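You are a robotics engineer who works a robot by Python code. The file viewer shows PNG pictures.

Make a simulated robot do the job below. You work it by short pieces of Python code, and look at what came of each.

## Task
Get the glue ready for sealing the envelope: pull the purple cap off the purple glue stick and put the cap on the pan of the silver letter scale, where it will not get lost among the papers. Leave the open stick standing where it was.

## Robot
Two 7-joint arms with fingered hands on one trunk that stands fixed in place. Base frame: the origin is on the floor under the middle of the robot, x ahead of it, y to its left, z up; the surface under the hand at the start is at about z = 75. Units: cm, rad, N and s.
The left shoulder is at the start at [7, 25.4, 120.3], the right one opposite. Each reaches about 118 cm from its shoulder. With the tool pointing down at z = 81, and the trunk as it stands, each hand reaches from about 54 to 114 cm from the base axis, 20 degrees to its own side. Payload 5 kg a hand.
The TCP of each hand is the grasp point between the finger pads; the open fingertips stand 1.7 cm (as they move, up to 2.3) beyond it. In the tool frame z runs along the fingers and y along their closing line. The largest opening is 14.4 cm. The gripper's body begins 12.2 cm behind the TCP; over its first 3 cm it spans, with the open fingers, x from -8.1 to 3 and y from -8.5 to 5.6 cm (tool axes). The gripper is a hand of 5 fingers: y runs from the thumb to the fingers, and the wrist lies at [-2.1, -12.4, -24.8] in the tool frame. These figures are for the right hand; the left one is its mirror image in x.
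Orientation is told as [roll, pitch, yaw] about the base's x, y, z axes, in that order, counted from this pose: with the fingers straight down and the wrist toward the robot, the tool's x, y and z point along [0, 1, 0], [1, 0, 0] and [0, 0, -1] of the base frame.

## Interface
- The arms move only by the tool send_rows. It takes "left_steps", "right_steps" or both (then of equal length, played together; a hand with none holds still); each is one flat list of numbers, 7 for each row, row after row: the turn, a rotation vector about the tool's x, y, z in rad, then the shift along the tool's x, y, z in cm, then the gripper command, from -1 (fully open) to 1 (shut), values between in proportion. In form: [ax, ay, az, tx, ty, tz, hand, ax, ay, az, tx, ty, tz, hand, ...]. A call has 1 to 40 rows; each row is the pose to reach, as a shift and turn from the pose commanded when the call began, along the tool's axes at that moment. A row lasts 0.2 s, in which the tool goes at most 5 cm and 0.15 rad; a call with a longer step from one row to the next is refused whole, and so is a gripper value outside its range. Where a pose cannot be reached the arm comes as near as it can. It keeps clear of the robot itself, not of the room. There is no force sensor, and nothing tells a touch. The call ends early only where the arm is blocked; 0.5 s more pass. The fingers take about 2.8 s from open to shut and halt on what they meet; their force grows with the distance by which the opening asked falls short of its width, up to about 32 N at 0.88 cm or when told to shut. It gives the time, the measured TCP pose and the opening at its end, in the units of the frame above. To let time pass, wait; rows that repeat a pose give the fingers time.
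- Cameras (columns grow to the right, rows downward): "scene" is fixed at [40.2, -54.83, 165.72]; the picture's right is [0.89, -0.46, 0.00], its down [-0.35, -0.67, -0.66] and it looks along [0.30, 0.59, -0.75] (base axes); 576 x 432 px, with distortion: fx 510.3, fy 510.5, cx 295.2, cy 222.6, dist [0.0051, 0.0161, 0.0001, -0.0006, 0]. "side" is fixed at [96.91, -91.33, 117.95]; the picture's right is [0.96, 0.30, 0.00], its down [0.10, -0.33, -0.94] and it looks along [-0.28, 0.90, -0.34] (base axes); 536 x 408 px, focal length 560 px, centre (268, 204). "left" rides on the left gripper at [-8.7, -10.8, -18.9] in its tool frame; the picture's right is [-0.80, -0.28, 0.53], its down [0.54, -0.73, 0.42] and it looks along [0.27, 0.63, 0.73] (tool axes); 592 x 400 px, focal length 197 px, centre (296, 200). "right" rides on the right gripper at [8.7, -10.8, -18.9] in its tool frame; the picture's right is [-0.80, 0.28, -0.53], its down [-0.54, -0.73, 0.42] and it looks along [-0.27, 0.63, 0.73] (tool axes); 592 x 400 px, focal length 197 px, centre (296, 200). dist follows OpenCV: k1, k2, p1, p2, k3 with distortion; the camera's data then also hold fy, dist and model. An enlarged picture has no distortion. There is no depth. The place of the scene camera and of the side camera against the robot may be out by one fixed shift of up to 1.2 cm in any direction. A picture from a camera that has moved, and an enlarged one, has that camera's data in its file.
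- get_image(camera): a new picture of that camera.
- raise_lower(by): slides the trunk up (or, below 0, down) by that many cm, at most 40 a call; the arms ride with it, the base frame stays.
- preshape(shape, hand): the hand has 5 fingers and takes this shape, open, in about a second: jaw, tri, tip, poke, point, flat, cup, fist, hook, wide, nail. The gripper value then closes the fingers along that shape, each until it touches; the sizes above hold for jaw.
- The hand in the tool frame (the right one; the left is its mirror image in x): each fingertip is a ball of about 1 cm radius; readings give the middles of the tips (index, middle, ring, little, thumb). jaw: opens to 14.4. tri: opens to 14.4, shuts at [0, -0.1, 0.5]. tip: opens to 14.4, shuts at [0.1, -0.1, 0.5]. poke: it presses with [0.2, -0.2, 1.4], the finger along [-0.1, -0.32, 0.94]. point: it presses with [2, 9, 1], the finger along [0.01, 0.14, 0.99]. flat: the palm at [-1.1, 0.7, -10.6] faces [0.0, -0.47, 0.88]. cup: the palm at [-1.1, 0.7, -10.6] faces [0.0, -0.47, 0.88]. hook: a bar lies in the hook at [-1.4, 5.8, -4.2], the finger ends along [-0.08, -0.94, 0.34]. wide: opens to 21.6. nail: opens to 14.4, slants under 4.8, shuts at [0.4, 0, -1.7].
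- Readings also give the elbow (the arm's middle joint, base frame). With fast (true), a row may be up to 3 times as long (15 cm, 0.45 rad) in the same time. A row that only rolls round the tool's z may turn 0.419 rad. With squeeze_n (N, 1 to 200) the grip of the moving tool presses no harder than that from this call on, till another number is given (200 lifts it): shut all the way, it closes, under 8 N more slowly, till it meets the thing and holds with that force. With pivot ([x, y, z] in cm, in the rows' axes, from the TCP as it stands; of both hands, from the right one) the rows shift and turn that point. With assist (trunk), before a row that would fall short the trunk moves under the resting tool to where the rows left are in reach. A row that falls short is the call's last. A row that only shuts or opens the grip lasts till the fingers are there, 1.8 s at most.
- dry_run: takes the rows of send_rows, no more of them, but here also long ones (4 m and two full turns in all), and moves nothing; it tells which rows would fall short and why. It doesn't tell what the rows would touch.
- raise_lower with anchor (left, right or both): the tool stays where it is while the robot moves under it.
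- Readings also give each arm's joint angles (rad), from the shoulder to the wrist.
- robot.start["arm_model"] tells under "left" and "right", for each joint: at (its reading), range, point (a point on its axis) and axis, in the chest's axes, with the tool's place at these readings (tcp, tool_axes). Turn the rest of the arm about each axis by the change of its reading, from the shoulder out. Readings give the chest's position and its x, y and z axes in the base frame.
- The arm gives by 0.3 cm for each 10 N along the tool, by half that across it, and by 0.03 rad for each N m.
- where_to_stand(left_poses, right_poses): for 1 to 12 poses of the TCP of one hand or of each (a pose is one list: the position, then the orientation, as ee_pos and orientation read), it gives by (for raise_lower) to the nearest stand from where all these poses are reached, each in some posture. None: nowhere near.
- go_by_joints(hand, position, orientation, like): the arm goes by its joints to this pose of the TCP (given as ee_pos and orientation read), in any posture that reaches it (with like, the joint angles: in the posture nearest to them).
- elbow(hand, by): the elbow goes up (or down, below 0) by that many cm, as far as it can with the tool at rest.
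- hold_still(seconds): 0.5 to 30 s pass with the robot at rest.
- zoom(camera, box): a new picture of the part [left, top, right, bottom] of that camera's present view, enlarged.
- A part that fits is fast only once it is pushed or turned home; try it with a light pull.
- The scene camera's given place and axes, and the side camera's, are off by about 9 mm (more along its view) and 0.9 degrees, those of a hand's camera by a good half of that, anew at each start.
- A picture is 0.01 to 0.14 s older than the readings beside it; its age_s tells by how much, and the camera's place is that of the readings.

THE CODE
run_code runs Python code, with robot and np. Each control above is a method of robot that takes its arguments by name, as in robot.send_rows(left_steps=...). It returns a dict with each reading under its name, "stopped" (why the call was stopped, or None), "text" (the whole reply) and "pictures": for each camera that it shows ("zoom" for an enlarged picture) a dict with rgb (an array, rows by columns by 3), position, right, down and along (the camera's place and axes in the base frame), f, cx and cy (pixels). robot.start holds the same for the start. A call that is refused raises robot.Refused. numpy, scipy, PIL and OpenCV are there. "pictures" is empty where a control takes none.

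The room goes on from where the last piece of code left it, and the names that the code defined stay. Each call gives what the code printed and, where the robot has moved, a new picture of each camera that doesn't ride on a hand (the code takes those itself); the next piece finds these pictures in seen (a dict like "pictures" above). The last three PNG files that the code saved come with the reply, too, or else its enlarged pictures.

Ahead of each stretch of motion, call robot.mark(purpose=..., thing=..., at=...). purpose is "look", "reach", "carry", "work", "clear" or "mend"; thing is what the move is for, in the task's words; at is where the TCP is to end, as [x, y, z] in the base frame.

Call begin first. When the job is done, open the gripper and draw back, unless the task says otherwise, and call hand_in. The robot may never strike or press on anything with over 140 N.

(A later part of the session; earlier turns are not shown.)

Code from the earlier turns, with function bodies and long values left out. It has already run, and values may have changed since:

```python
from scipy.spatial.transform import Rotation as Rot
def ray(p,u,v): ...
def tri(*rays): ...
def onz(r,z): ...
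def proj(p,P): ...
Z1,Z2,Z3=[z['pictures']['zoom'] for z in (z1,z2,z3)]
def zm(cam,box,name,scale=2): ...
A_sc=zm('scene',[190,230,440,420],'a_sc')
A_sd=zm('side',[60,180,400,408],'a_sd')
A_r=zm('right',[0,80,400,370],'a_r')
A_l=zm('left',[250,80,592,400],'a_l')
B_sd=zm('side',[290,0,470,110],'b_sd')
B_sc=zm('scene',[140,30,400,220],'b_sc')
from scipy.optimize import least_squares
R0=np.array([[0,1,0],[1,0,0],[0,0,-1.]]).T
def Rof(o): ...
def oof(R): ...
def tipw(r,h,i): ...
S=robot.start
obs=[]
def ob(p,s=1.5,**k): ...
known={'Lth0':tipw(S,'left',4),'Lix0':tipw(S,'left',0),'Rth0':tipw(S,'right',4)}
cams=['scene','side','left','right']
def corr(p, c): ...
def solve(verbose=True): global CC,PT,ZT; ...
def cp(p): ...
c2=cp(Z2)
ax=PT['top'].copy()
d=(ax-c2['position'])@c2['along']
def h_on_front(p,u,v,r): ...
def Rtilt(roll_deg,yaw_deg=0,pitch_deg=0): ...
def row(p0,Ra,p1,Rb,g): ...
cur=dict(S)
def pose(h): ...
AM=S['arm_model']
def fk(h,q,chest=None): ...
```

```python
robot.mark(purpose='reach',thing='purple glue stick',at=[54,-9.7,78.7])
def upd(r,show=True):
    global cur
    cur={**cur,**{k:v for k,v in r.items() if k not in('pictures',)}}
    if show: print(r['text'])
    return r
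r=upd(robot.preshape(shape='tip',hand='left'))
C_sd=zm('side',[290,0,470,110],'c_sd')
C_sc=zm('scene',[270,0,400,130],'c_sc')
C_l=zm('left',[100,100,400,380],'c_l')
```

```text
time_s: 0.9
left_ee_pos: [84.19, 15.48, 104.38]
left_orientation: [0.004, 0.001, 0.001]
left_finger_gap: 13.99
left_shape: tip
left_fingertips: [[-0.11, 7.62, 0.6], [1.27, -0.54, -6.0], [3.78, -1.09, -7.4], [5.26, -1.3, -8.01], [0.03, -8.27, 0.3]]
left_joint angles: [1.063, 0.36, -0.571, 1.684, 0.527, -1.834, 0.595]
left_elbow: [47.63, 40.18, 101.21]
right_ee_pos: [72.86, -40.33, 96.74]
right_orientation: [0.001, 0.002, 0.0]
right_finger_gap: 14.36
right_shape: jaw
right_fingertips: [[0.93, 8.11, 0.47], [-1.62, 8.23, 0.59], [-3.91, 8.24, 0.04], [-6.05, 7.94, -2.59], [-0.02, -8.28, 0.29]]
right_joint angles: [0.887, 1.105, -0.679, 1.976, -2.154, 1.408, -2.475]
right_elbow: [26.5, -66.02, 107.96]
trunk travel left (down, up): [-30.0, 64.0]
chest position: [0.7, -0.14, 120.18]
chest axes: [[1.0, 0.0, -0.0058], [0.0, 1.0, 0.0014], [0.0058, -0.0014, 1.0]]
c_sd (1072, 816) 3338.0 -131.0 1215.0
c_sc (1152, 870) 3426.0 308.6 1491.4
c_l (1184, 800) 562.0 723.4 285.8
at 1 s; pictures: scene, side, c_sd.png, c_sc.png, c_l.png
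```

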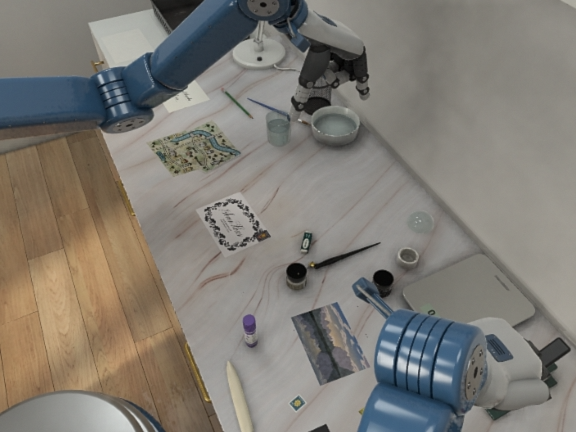

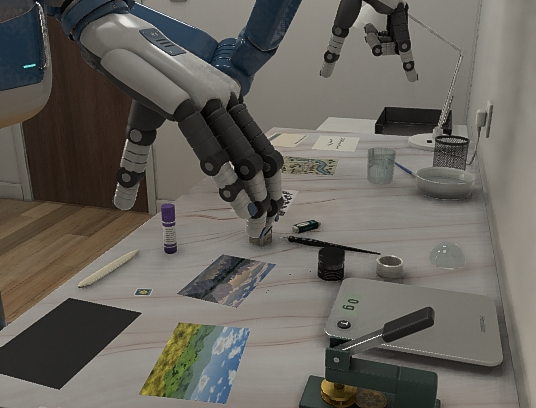

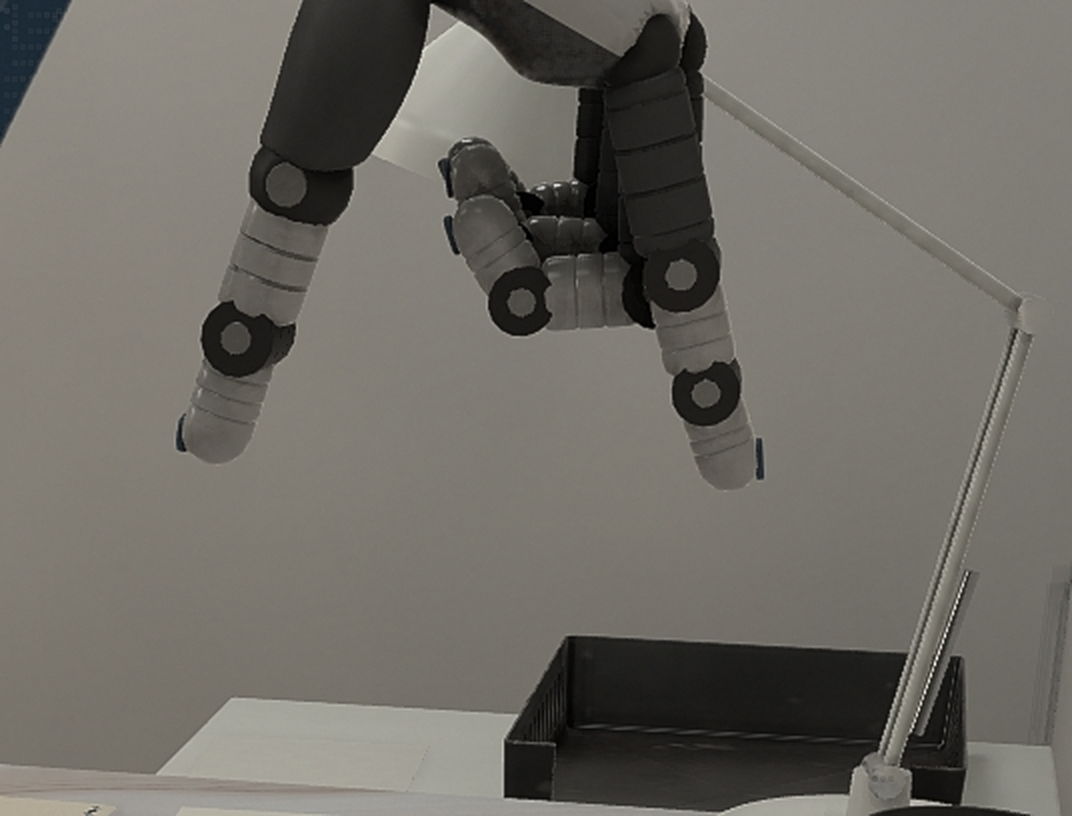

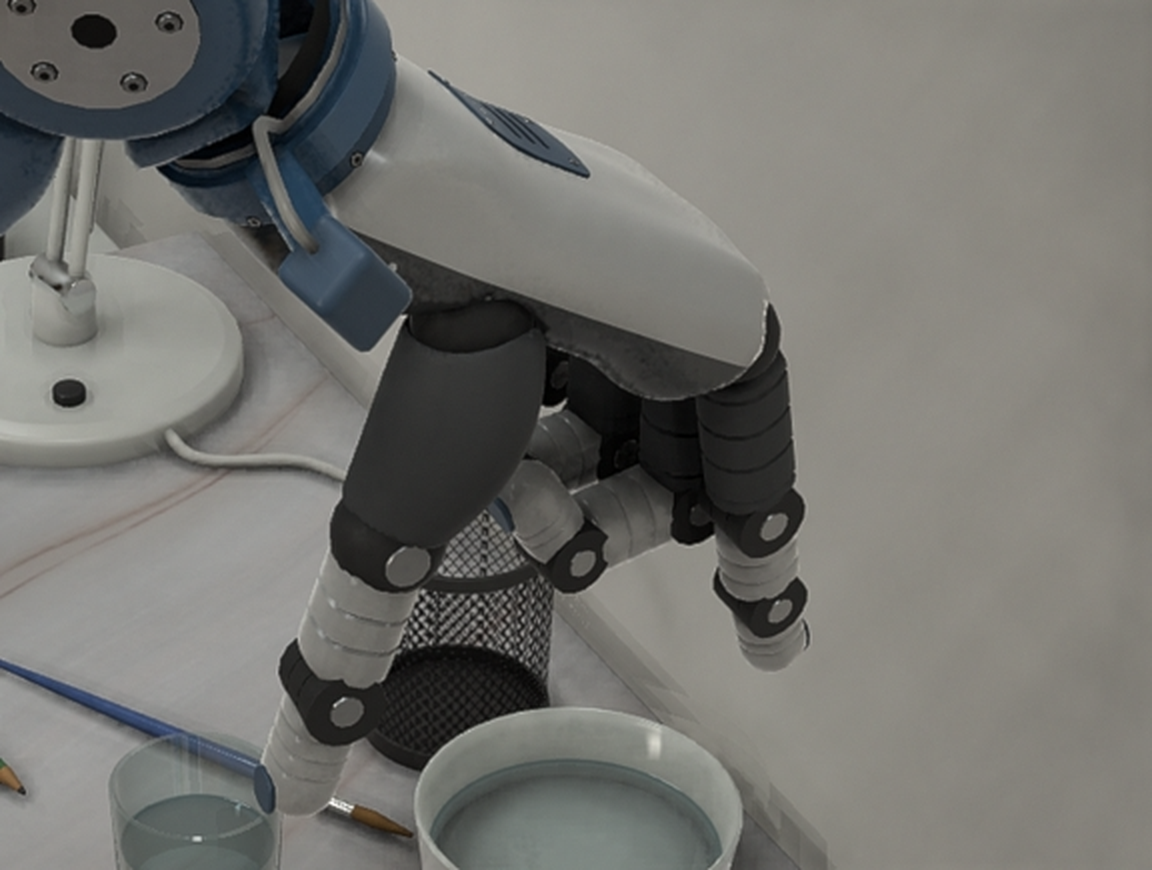

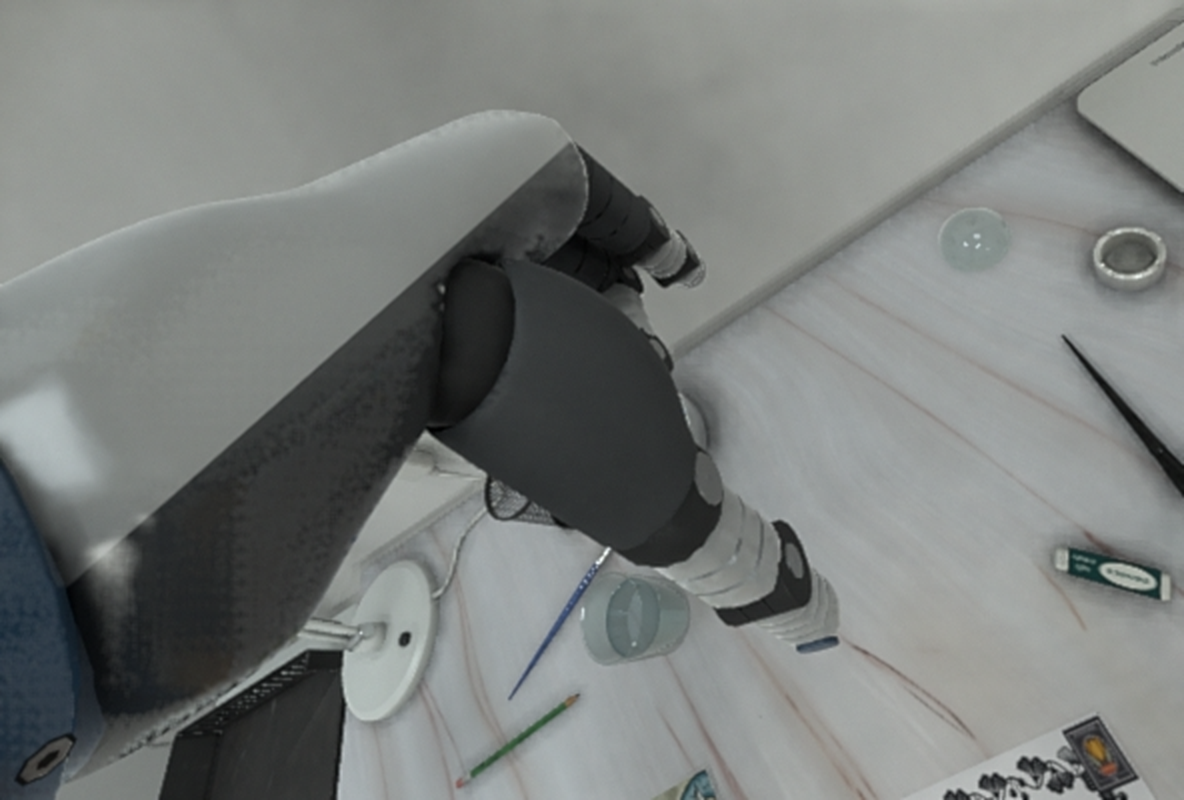

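```python
from scipy.spatial.transform import Slerp
CMD={'left':[np.array([84.2,15.47,104.38]),Rof([0.002,0.001,0]),-1.],'right':[np.array([72.86,-40.35,96.74]),Rof([0,0.002,0]),-1.]}
def ease(n):
    t=np.arange(1,n+1)/n; return 0.5-0.5*np.cos(np.pi*t)
def seg(h,p1,R1,g1,n,ctrl=None,gfrac=0.8):
    p0,Ra,g0=CMD[h]; p1=np.array(p1,float); out=[]
    sl=Slerp([0,1],Rot.from_matrix([Ra,R1]))
    for i,s in enumerate(ease(n)):
        if ctrl is None: p=p0+s*(p1-p0)
        else: p=(1-s)**3*p0+3*s*(1-s)**2*np.array(ctrl[0])+3*s*s*(1-s)*np.array(ctrl[1])+s**3*p1
        out.append((p,sl(min(s,1)).as_matrix(),g0+(g1-g0)*min(1,(i+1)/(n*gfrac))))
    return out
def flat(h,path):
    p0,Ra,_=CMD[h]; return [float(x) for p,R,g in path for x in row(p0,Ra,p,R,g)]
def go(dry=False,show=True,**k):
    paths={h:k.pop(h) for h in ('left','right') if h in k}
    a={h+'_steps':flat(h,p) for h,p in paths.items()}
    if dry:
        r=robot.dry_run(**a); print(r['text']); return r
    r=robot.send_rows(**a,**k)
    for h,p in paths.items(): CMD[h]=list(p[-1])
    upd(r,show); 
    if r['stopped']: print('STOPPED',r['stopped'])
    return r
def gof(w): return 1-2*w/14.2
RL=Rtilt(-52); RR=Rtilt(20)
AX=np.array([53.97,-9.97])
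GL=np.array([*AX,78.0])-0.5*RL[:,2]; GR=np.array([*AX,82.5])-0.5*RR[:,2]
preL=GL-5*RL[:,2]; preR=GR-6*RR[:,2]
print(GL,GR,preL,preR)
pl=seg('left',preL,RL,gof(5.2),17); pr=seg('right',preR,RR,gof(5.2),17)
d=go(dry=True,left=pl,right=pr)
if 'every row is in reach' in d['text']:
    robot.mark(purpose='reach',thing='purple glue stick and its purple cap',at=[float(x) for x in preR])
    upd(robot.preshape(shape='tip',hand='right'),False)
    r=go(left=pl,right=pr)
```

```text
[53.97       -9.57599462 78.30783074] [ 53.97       -10.14101007  82.96984631] [53.97       -5.63594086 81.38613811] [ 53.97       -12.19313093  88.60800204]
every row is in reach
left fingertips at the last pose, as now bent (base frame): [[61.5, -6.2, 81.2], [53.4, -0.1, 84.2], [52.9, 2.5, 83.2], [52.6, 3.9, 82.4], [45.6, -5.9, 81.3]]
right fingertips at the last pose, as now bent (base frame): [[62.0, -11.1, 88.6], [62.1, -13.4, 87.6], [62.2, -15.8, 87.4], [61.9, -18.7, 89.1], [45.6, -12.0, 88.4]]
time_s: 6.5
left_ee_pos: [53.87, -5.63, 81.46]
left_orientation: [-0.907, -0.002, -0.003]
left_finger_gap: 5.12
left_shape: tip
left_fingertips: [[0.01, 3.59, 0.61], [1.28, -0.5, -6.69], [3.45, -1.0, -7.77], [5.12, -1.2, -8.68], [0.04, -3.75, 0.38]]
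left_joint angles: [-0.019, 0.26, -0.431, 2.295, 0.475, -1.107, 0.934]
left_elbow: [9.25, 36.01, 74.67]
right_ee_pos: [53.97, -12.09, 88.78]
right_orientation: [0.349, -0.006, -0.002]
right_finger_gap: 5.15
right_shape: tip
right_fingertips: [[0.01, 3.62, 0.63], [-1.22, -0.51, -6.72], [-3.49, -0.99, -7.88], [-5.22, -1.18, -8.82], [-0.08, -3.75, 0.43]]
right_joint angles: [0.623, 0.906, -0.796, 2.501, -2.487, 1.456, -1.799]
right_elbow: [27.21, -60.5, 96.39]
left joints allow a turn about the tool's z of: [0.873, -0.873]
right joints allow a turn about the tool's z of: [5.061, -0.873]
trunk travel left (down, up): [-30.0, 64.0]
chest position: [0.5, -0.16, 120.14]
chest axes: [[1.0, 0.0, -0.0034], [0.0, 1.0, 0.001], [0.0034, -0.001, 1.0]]
at 6 s; pictures: scene, side
```

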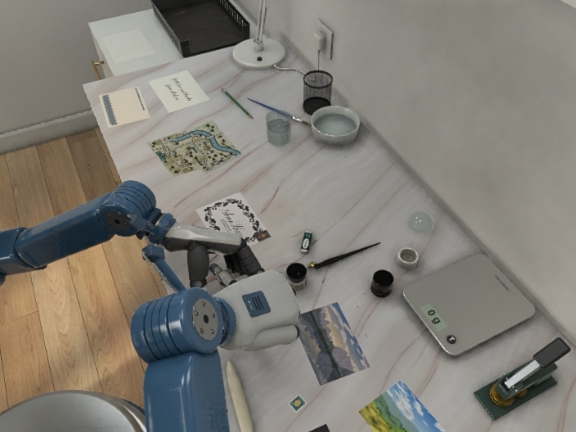

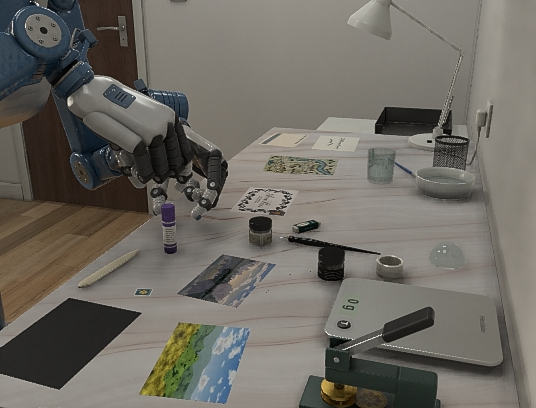

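```python
from PIL import ImageDraw
D_sd=zm('side',[125,160,235,265],'d_sd')
D_l=zm('left',[270,170,450,330],'d_l')
D_r=zm('right',[150,170,330,330],'d_r')
for p in (D_sd,D_l,D_r):
    q=cp(p); print(p['cam'],'top',proj(q,[*AX,83.65]).round(),'bot',proj(q,[*AX,75]).round(),[ (h,i,proj(q,tipw(cur,h,i)).round().tolist()) for h in('left','right') for i in (0,4)])
```

```text
d_sd (1072, 816) 4355.8 1219.8 342.0
d_l (1184, 800) 983.6 272.0 150.0
d_r (1184, 800) 983.6 872.0 150.0
side top [443. 356.] bot [466. 709.] [('left', 0, [663.0, 420.0]), ('left', 4, [379.0, 379.0]), ('right', 0, [544.0, 203.0]), ('right', 4, [230.0, 168.0])]
left top [465. 275.] bot [342. 450.] [('left', 0, [249.0, 238.0]), ('left', 4, [336.0, 499.0]), ('right', 0, [547.0, 37.0]), ('right', 4, [733.0, 277.0])]
right top [754. 418.] bot [718. 513.] [('left', 0, [668.0, 304.0]), ('left', 4, [546.0, 525.0]), ('right', 0, [898.0, 253.0]), ('right', 4, [812.0, 529.0])]
at 6 s; pictures: d_sd.png, d_l.png, d_r.png
```

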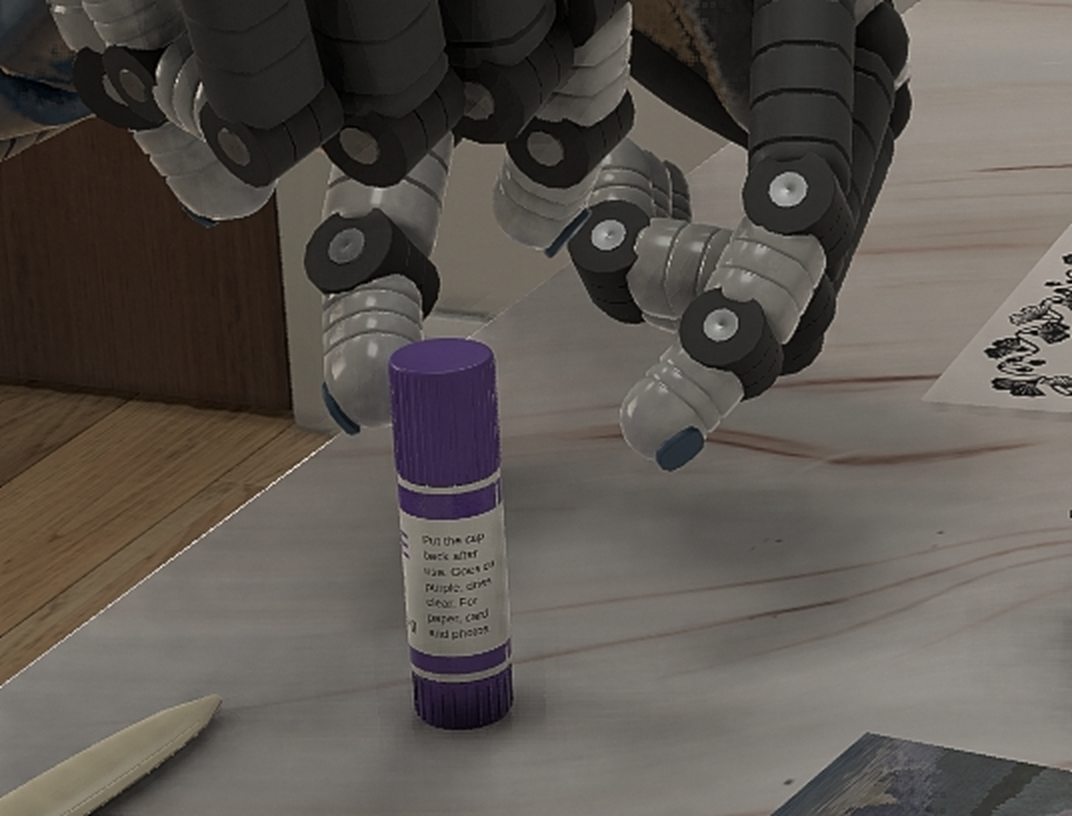

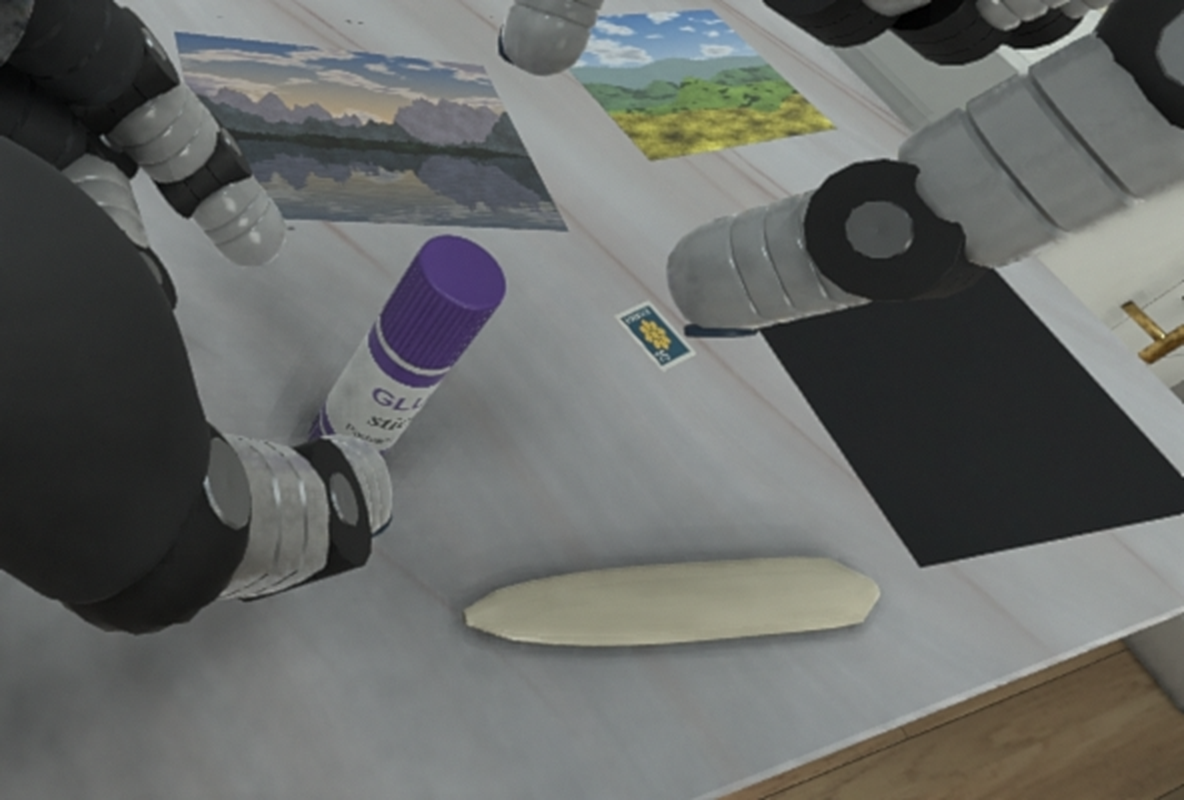

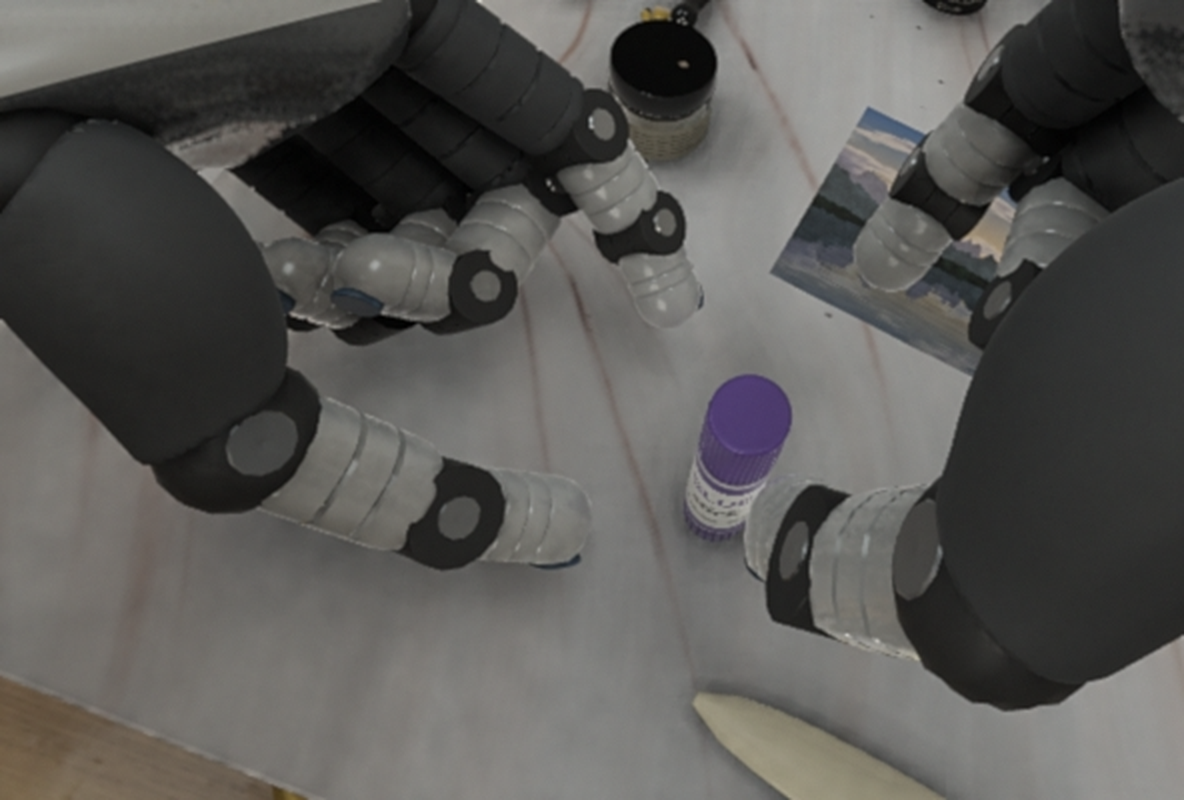

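```python
known.update({'Lix1':tipw(cur,'left',0),'Lth1':tipw(cur,'left',4),'Rix1':tipw(cur,'right',0),'Rth1':tipw(cur,'right',4)})
ob(D_sd,3,Lix1=(663,420),Lth1=(372,377),Rix1=(538,204),top=(442,356),t_L1=(868,733),fold=(219,697))
ob(D_l,3,Lix1=(249,231),Rix1=(545,32),Rth1=(722,275),top=(463,273),t_L2=(174,32),t_L4=(569,231),t_st=(655,336),t_G1=(650,161),t_G4=(837,128),fold=(464,617))
ob(D_r,3,Lix1=(666,296),Lth1=(547,520),Rix1=(890,254),top=(750,414),t_L1=(770,271),t_L2=(869,107),fold=(694,699),jar1=(663,58))
ob(A_sc,2,fold=(179,600))
solve()
print(tri(*[ray(cp(o[0]),o[2],o[3]) for o in obs if o[1]=='top' and o[0]['cam'] in('left','right')]))
```

```text
side Lth1 [5.2 2.4]
side Rix1 [ 4.9 -0.3]
left Rth1 [ 6.4 -2.4]
right Lix1 [0.1 5.5]
table 75.03422577612288 0.05460165224746744 cost 33.10223375021228
scene [-0.27  1.    0.08] [-0.45  0.1  -0.38]
side [-0.21  0.17 -0.13] [-0.51  0.33  0.06]
left [-0.22  0.44 -0.57] [0.08 0.44 0.5 ]
right [ 0.22 -0.06  0.14] [ 0.03 -0.02 -0.11]
T [ 87.86 -27.45  77.  ] [0.08 0.1  0.1 ]
brush [84.6  62.43 75.41] [0.41 1.24 0.95]
fold [ 48.53 -11.52  75.28] [0.06 0.07 0.08]
jar1 [68.01 -1.49 79.39] [0.08 0.09 0.14]
jar2 [ 82.96 -10.99  79.39] [0.08 0.08 0.13]
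lampb [94.4  74.74 78.99] [1.01 2.63 1.69]
pen [89.85 -0.53 75.17] [0.08 0.11 0.11]
ring [91.89 -7.53 77.5 ] [0.08 0.09 0.11]
top [53.97 -9.94 83.67] [0.05 0.06 0.06]
(array([53.93452056, -9.93584987, 83.69215143]), [np.float64(0.021050816003926217), np.float64(0.021050816003917786)])
at 6 s; pictures: none, as the robot has not moved
```

```python
AX=np.array([53.96,-9.94])
def mid(h): return (tipw(cur,h,0)+tipw(cur,h,4))/2
offL=mid('left')-CMD['left'][0]; offR=mid('right')-CMD['right'][0]
print(offL,offR)
TL=np.array([*AX,78.0])+np.array([0,-0.05,0]); GL=TL-offL
robot.mark(purpose='reach',thing='purple glue stick',at=[float(x) for x in GL])
r=go(left=seg('left',GL,RL,gof(3.6),6,gfrac=1),show=False)
print('mid',mid('left'),cur['left_finger_gap'],cur['left_fingertips'])
if np.abs(mid('left')-TL)[:2].max()<0.2 and not r['stopped']:
    r=go(left=[(GL,RL,1.0)],squeeze_n=18)
    print('mid',mid('left'))
E_sd=zm('side',[125,170,225,265],'e_sd')
E_l=zm('left',[270,190,420,320],'e_l')
E_r=zm('right',[190,190,320,310],'e_r')
```

```text
[-0.18047361 -0.3683078  -0.25096413] [-0.06164192  0.25160236 -0.33840042]
mid [ 54.21864368 -10.15236069  78.111777  ] 3.54 [[-0.06, 3.04, 0.6], [1.2, -0.6, -6.64], [3.45, -1.0, -7.77], [5.22, -1.22, -8.77], [-0.09, -2.7, 0.43]]
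e_sd (1072, 816) 4814.2 1334.8 292.0
e_l (1184, 800) 1210.6 290.4 61.6
e_r (1184, 800) 1311.6 865.4 66.6
at 8 s; pictures: scene, side, e_sd.png, e_l.png, e_r.png
```

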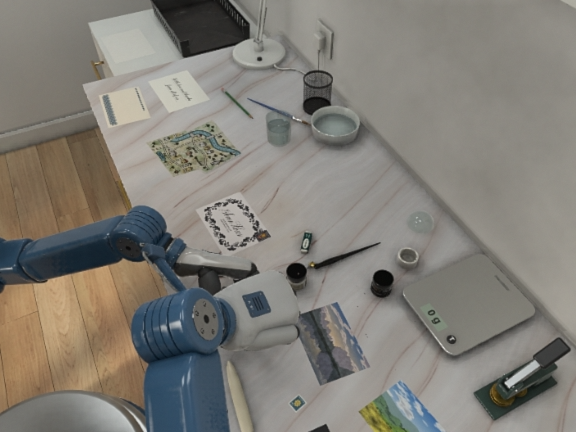

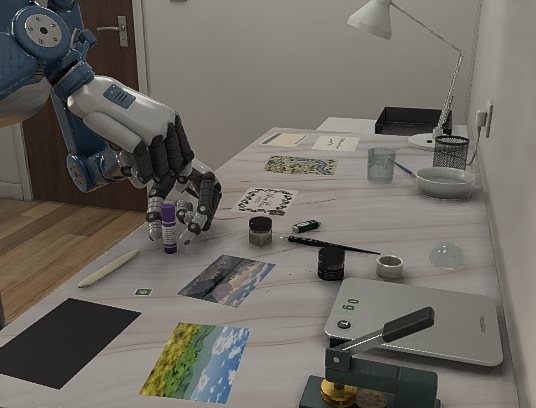

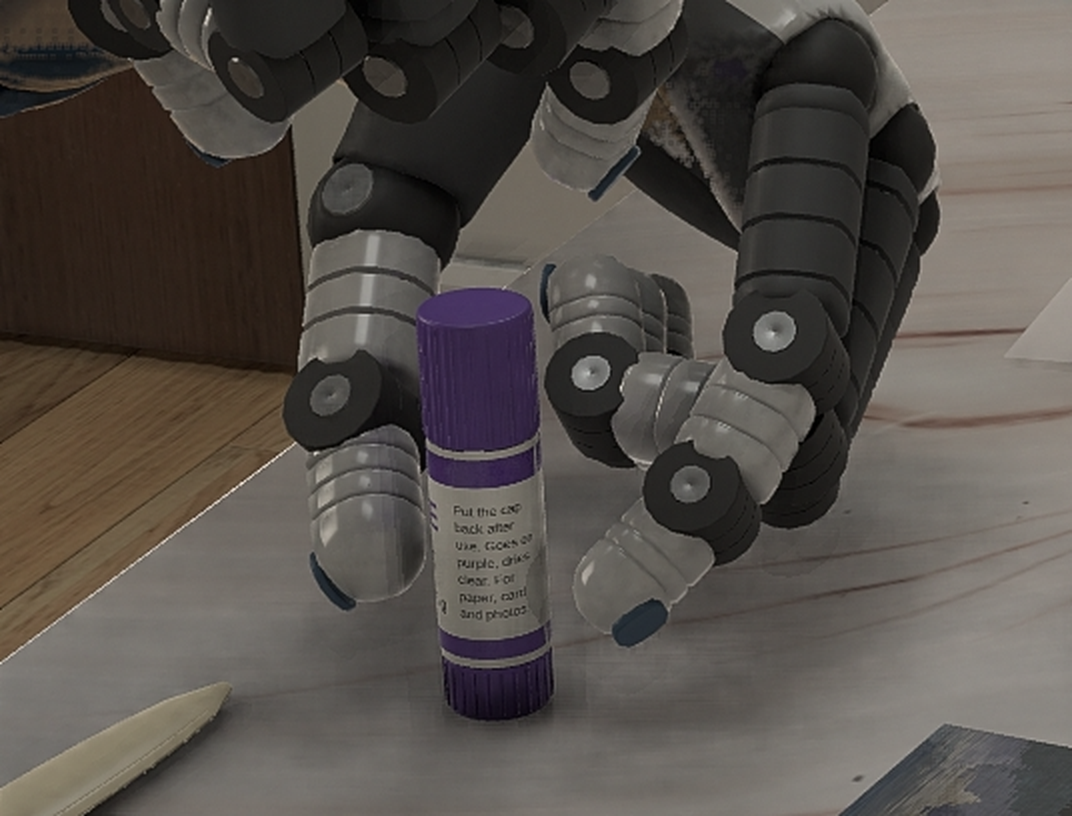

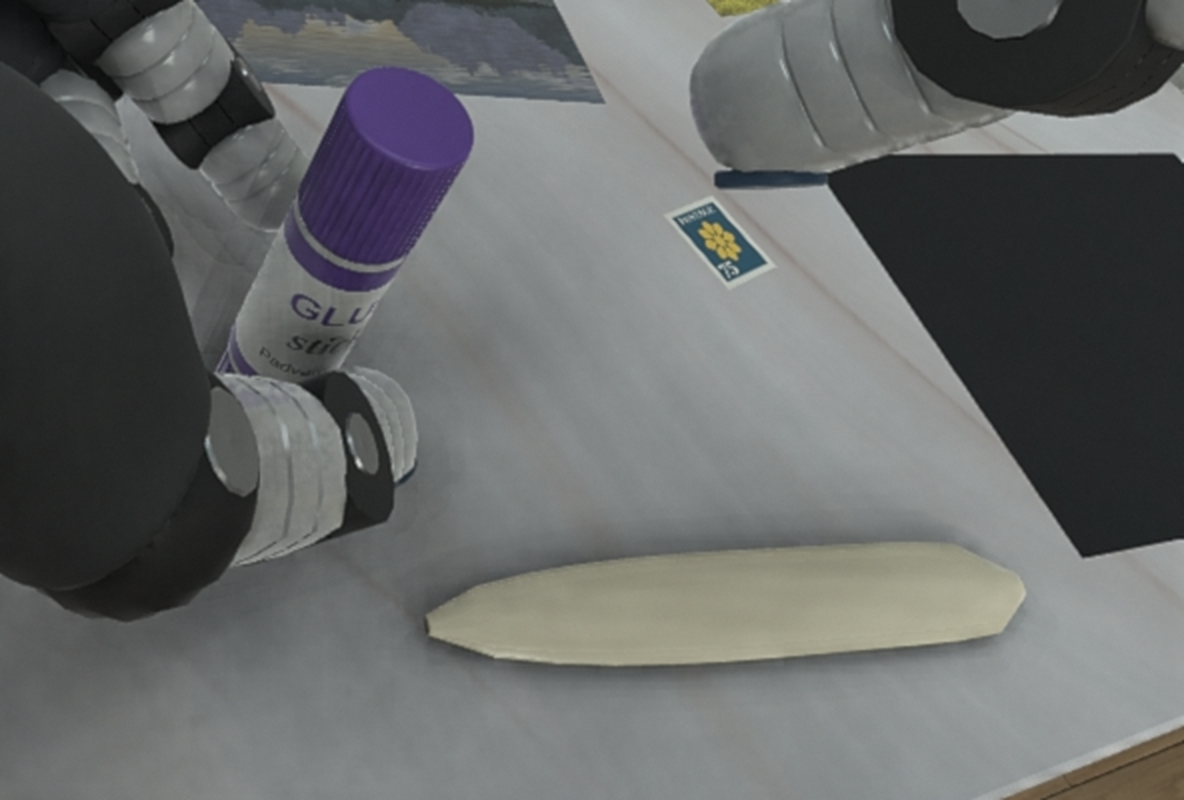

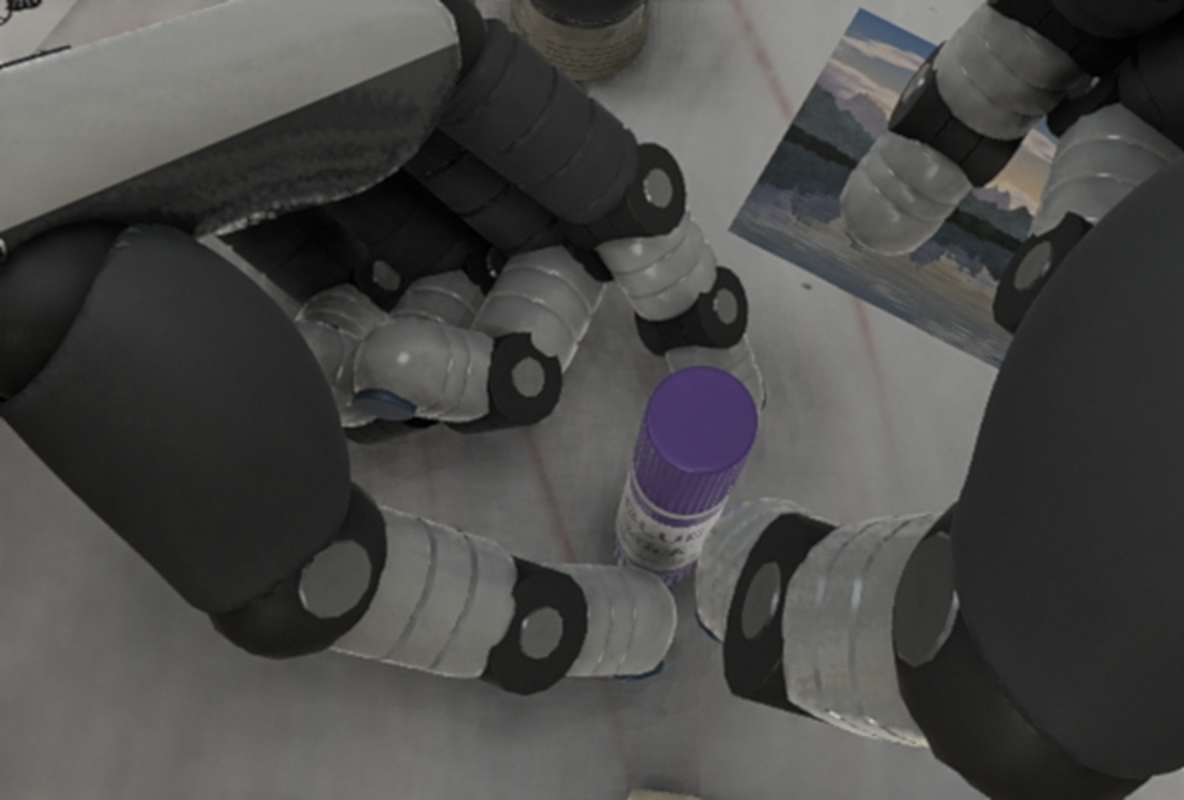

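```python
print(cur['left_ee_pos'],cur['left_orientation'],GL)
GL=GL+np.array([-0.2,0.12,-0.05])
r=go(left=[(GL,RL,gof(3.2)),(GL,RL,gof(2.8)),(GL,RL,1.0)],squeeze_n=18)
print('mid',mid('left'))
E_sd=zm('side',[125,170,225,265],'e_sd')
E_r=zm('right',[190,190,320,310],'e_r')
```

```text
[54.05, -9.7, 78.37] [-0.907, 0.0, -0.003] [54.14047361 -9.6216922  78.25096413]
time_s: 10.0
left_ee_pos: [53.89, -9.49, 78.37]
left_orientation: [-0.907, -0.002, -0.003]
left_finger_gap: 2.39
left_shape: tip
left_fingertips: [[-0.1, 1.89, 0.46], [1.26, -0.52, -7.61], [3.57, -0.87, -8.66], [5.08, -0.94, -9.48], [0.09, -2.05, 0.33]]
left_joint angles: [-0.023, 0.229, -0.517, 2.22, 0.387, -1.03, 0.955]
left_elbow: [9.13, 34.2, 74.17]
right_ee_pos: [53.98, -12.13, 88.77]
right_orientation: [0.349, -0.004, 0.0]
right_finger_gap: 5.15
right_shape: tip
right_fingertips: [[0.01, 3.62, 0.63], [-1.22, -0.51, -6.72], [-3.49, -0.99, -7.88], [-5.22, -1.18, -8.82], [-0.08, -3.75, 0.43]]
right_joint angles: [0.621, 0.908, -0.796, 2.499, -2.487, 1.452, -1.801]
right_elbow: [26.84, -60.62, 96.66]
left joints allow a turn about the tool's z of: [0.873, -0.698]
trunk travel left (down, up): [-30.0, 64.0]
chest position: [0.39, -0.16, 120.27]
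chest axes: [[1.0, 0.0, -0.0035], [0.0, 1.0, 0.0011], [0.0035, -0.0011, 1.0]]
mid [53.80953675 -9.80396587 78.13041473]
e_sd (1072, 816) 4814.2 1334.8 292.0
e_r (1184, 800) 1311.6 865.4 66.6
at 10 s; pictures: scene, side, e_sd.png, e_r.png
```

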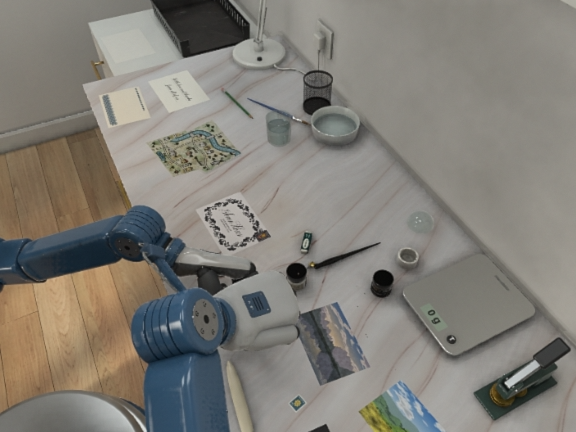

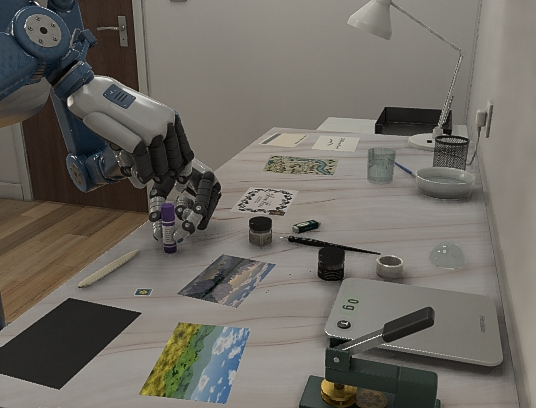

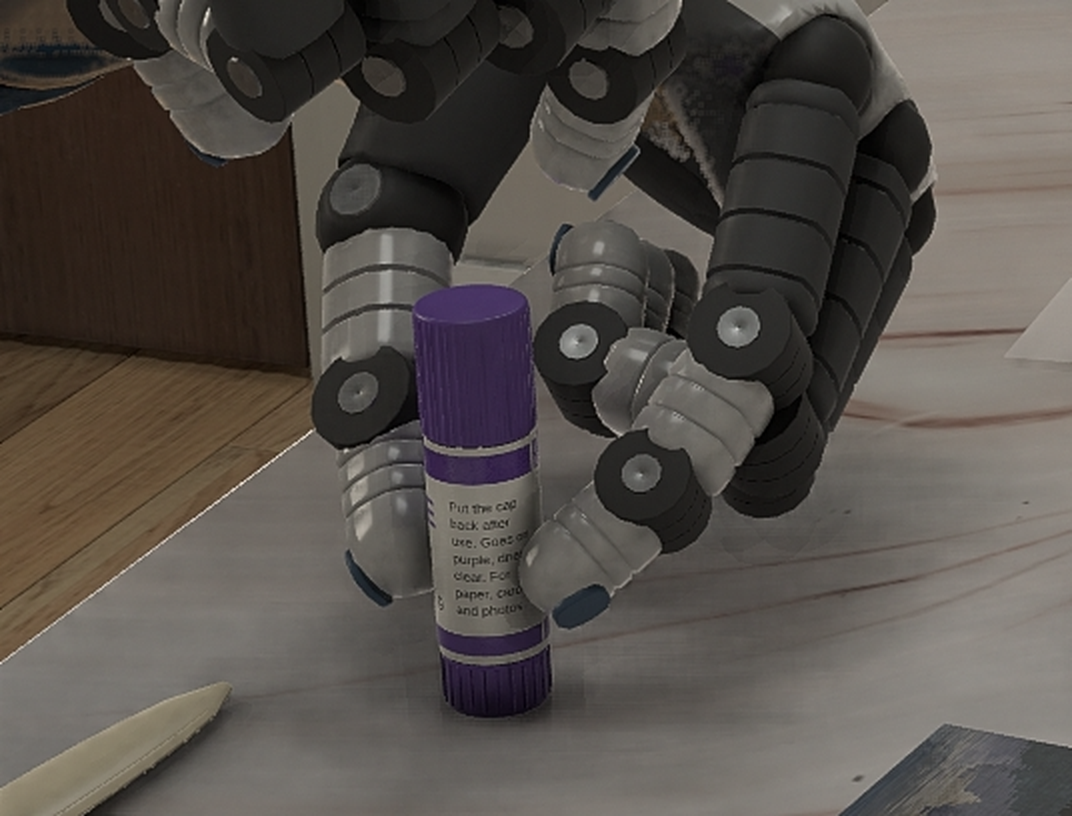

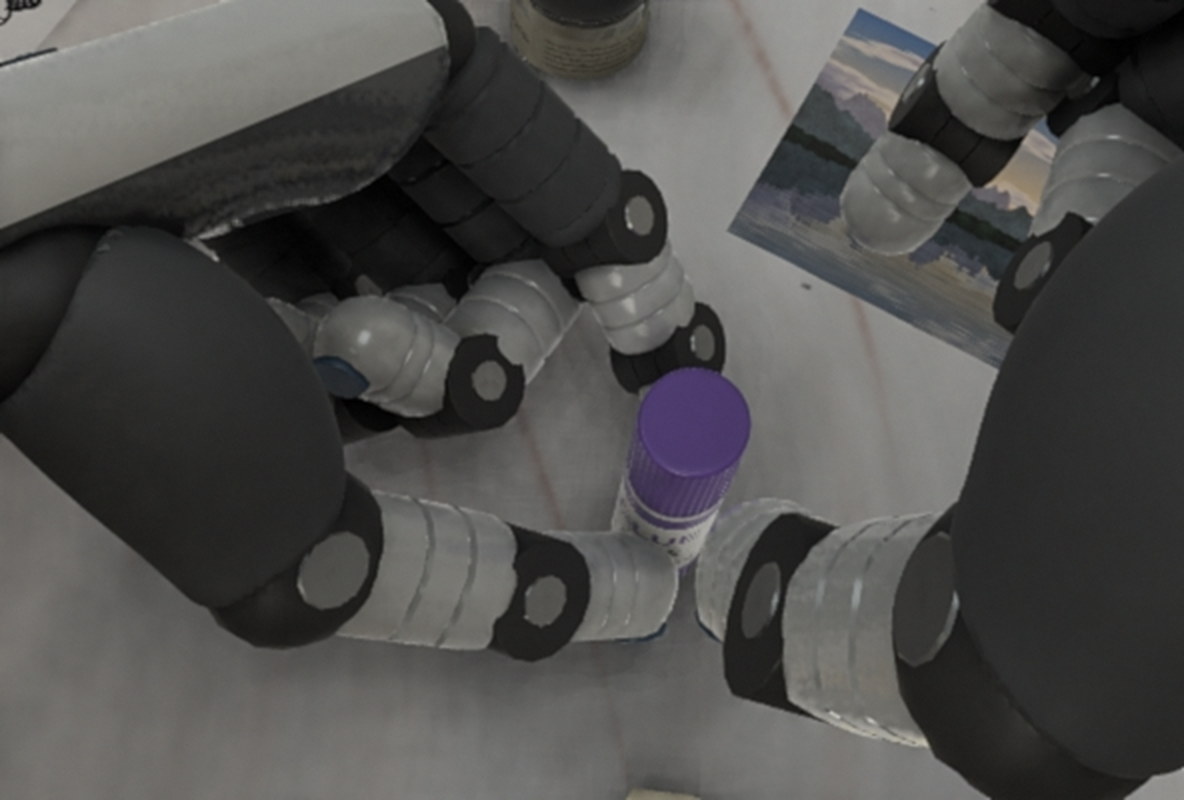

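```python
top=tri(ray(cp(E_sd),471,303),ray(cp(E_r),694,421))[0]; print(top)
GR=np.array([53.88,-10.05,82.75])
robot.mark(purpose='reach',thing='purple cap',at=[float(x) for x in GR])
r=go(right=seg('right',GR,RR,gof(3.4),7,gfrac=1),show=False)
print('mid',mid('right'),cur['right_ee_pos'],cur['right_finger_gap'],cur['right_fingertips'])
e=np.array(cur['right_ee_pos'])-np.array([53.88,-10.0,82.9]); print(e)
if np.abs(e[:2]).max()<0.2 and not r['stopped']:
    r=go(right=[(GR,RR,1.0)],squeeze_n=18)
    print('mid',mid('right'))
F_sd=zm('side',[125,170,225,265],'f_sd')
F_l=zm('left',[270,170,420,300],'f_l')
F_r=zm('right',[190,190,320,310],'f_r')
```

```text
[53.86478967 -9.94013364 83.73646279]
mid [53.81084233 -9.73386019 82.50002453] [53.78, -9.93, 82.95] 3.3 [[0.12, 2.73, 0.59], [-1.22, -0.51, -6.72], [-3.66, -0.94, -7.94], [-5.23, -1.18, -8.83], [-0.06, -2.67, 0.39]]
[-0.1   0.07  0.05]
time_s: 13.0
left_ee_pos: [53.88, -9.49, 78.39]
left_orientation: [-0.907, -0.002, -0.003]
left_finger_gap: 2.31
left_shape: tip
left_fingertips: [[-0.1, 1.89, 0.46], [1.16, -0.43, -8.41], [3.56, -0.55, -9.31], [5.24, -0.81, -9.98], [0.0, -1.86, 0.39]]
left_joint angles: [-0.021, 0.229, -0.517, 2.222, 0.387, -1.033, 0.955]
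left_elbow: [9.14, 34.53, 74.03]
right_ee_pos: [53.78, -9.95, 82.95]
right_orientation: [0.35, -0.001, -0.002]
right_finger_gap: 1.91
right_shape: tip
right_fingertips: [[0.12, 1.98, 0.5], [-1.2, -0.55, -7.04], [-3.42, -1.06, -8.15], [-5.06, -1.14, -9.02], [-0.05, -1.95, 0.4]]
right_joint angles: [0.536, 0.855, -0.869, 2.45, -2.641, 1.396, -1.803]
right_elbow: [25.99, -59.31, 93.1]
right joints allow a turn about the tool's z of: [5.061, -0.873]
trunk travel left (down, up): [-30.0, 64.0]
chest position: [0.49, -0.24, 120.04]
chest axes: [[1.0, 0.0, -0.0035], [0.0, 1.0, 0.001], [0.0035, -0.001, 1.0]]
mid [53.79578504 -9.76284914 82.53929891]
f_sd (1072, 816) 4814.2 1334.8 292.0
f_l (1184, 800) 1210.6 290.4 184.6
f_r (1184, 800) 1311.6 865.4 66.6
at 13 s; pictures: scene, side, f_sd.png, f_l.png, f_r.png
```

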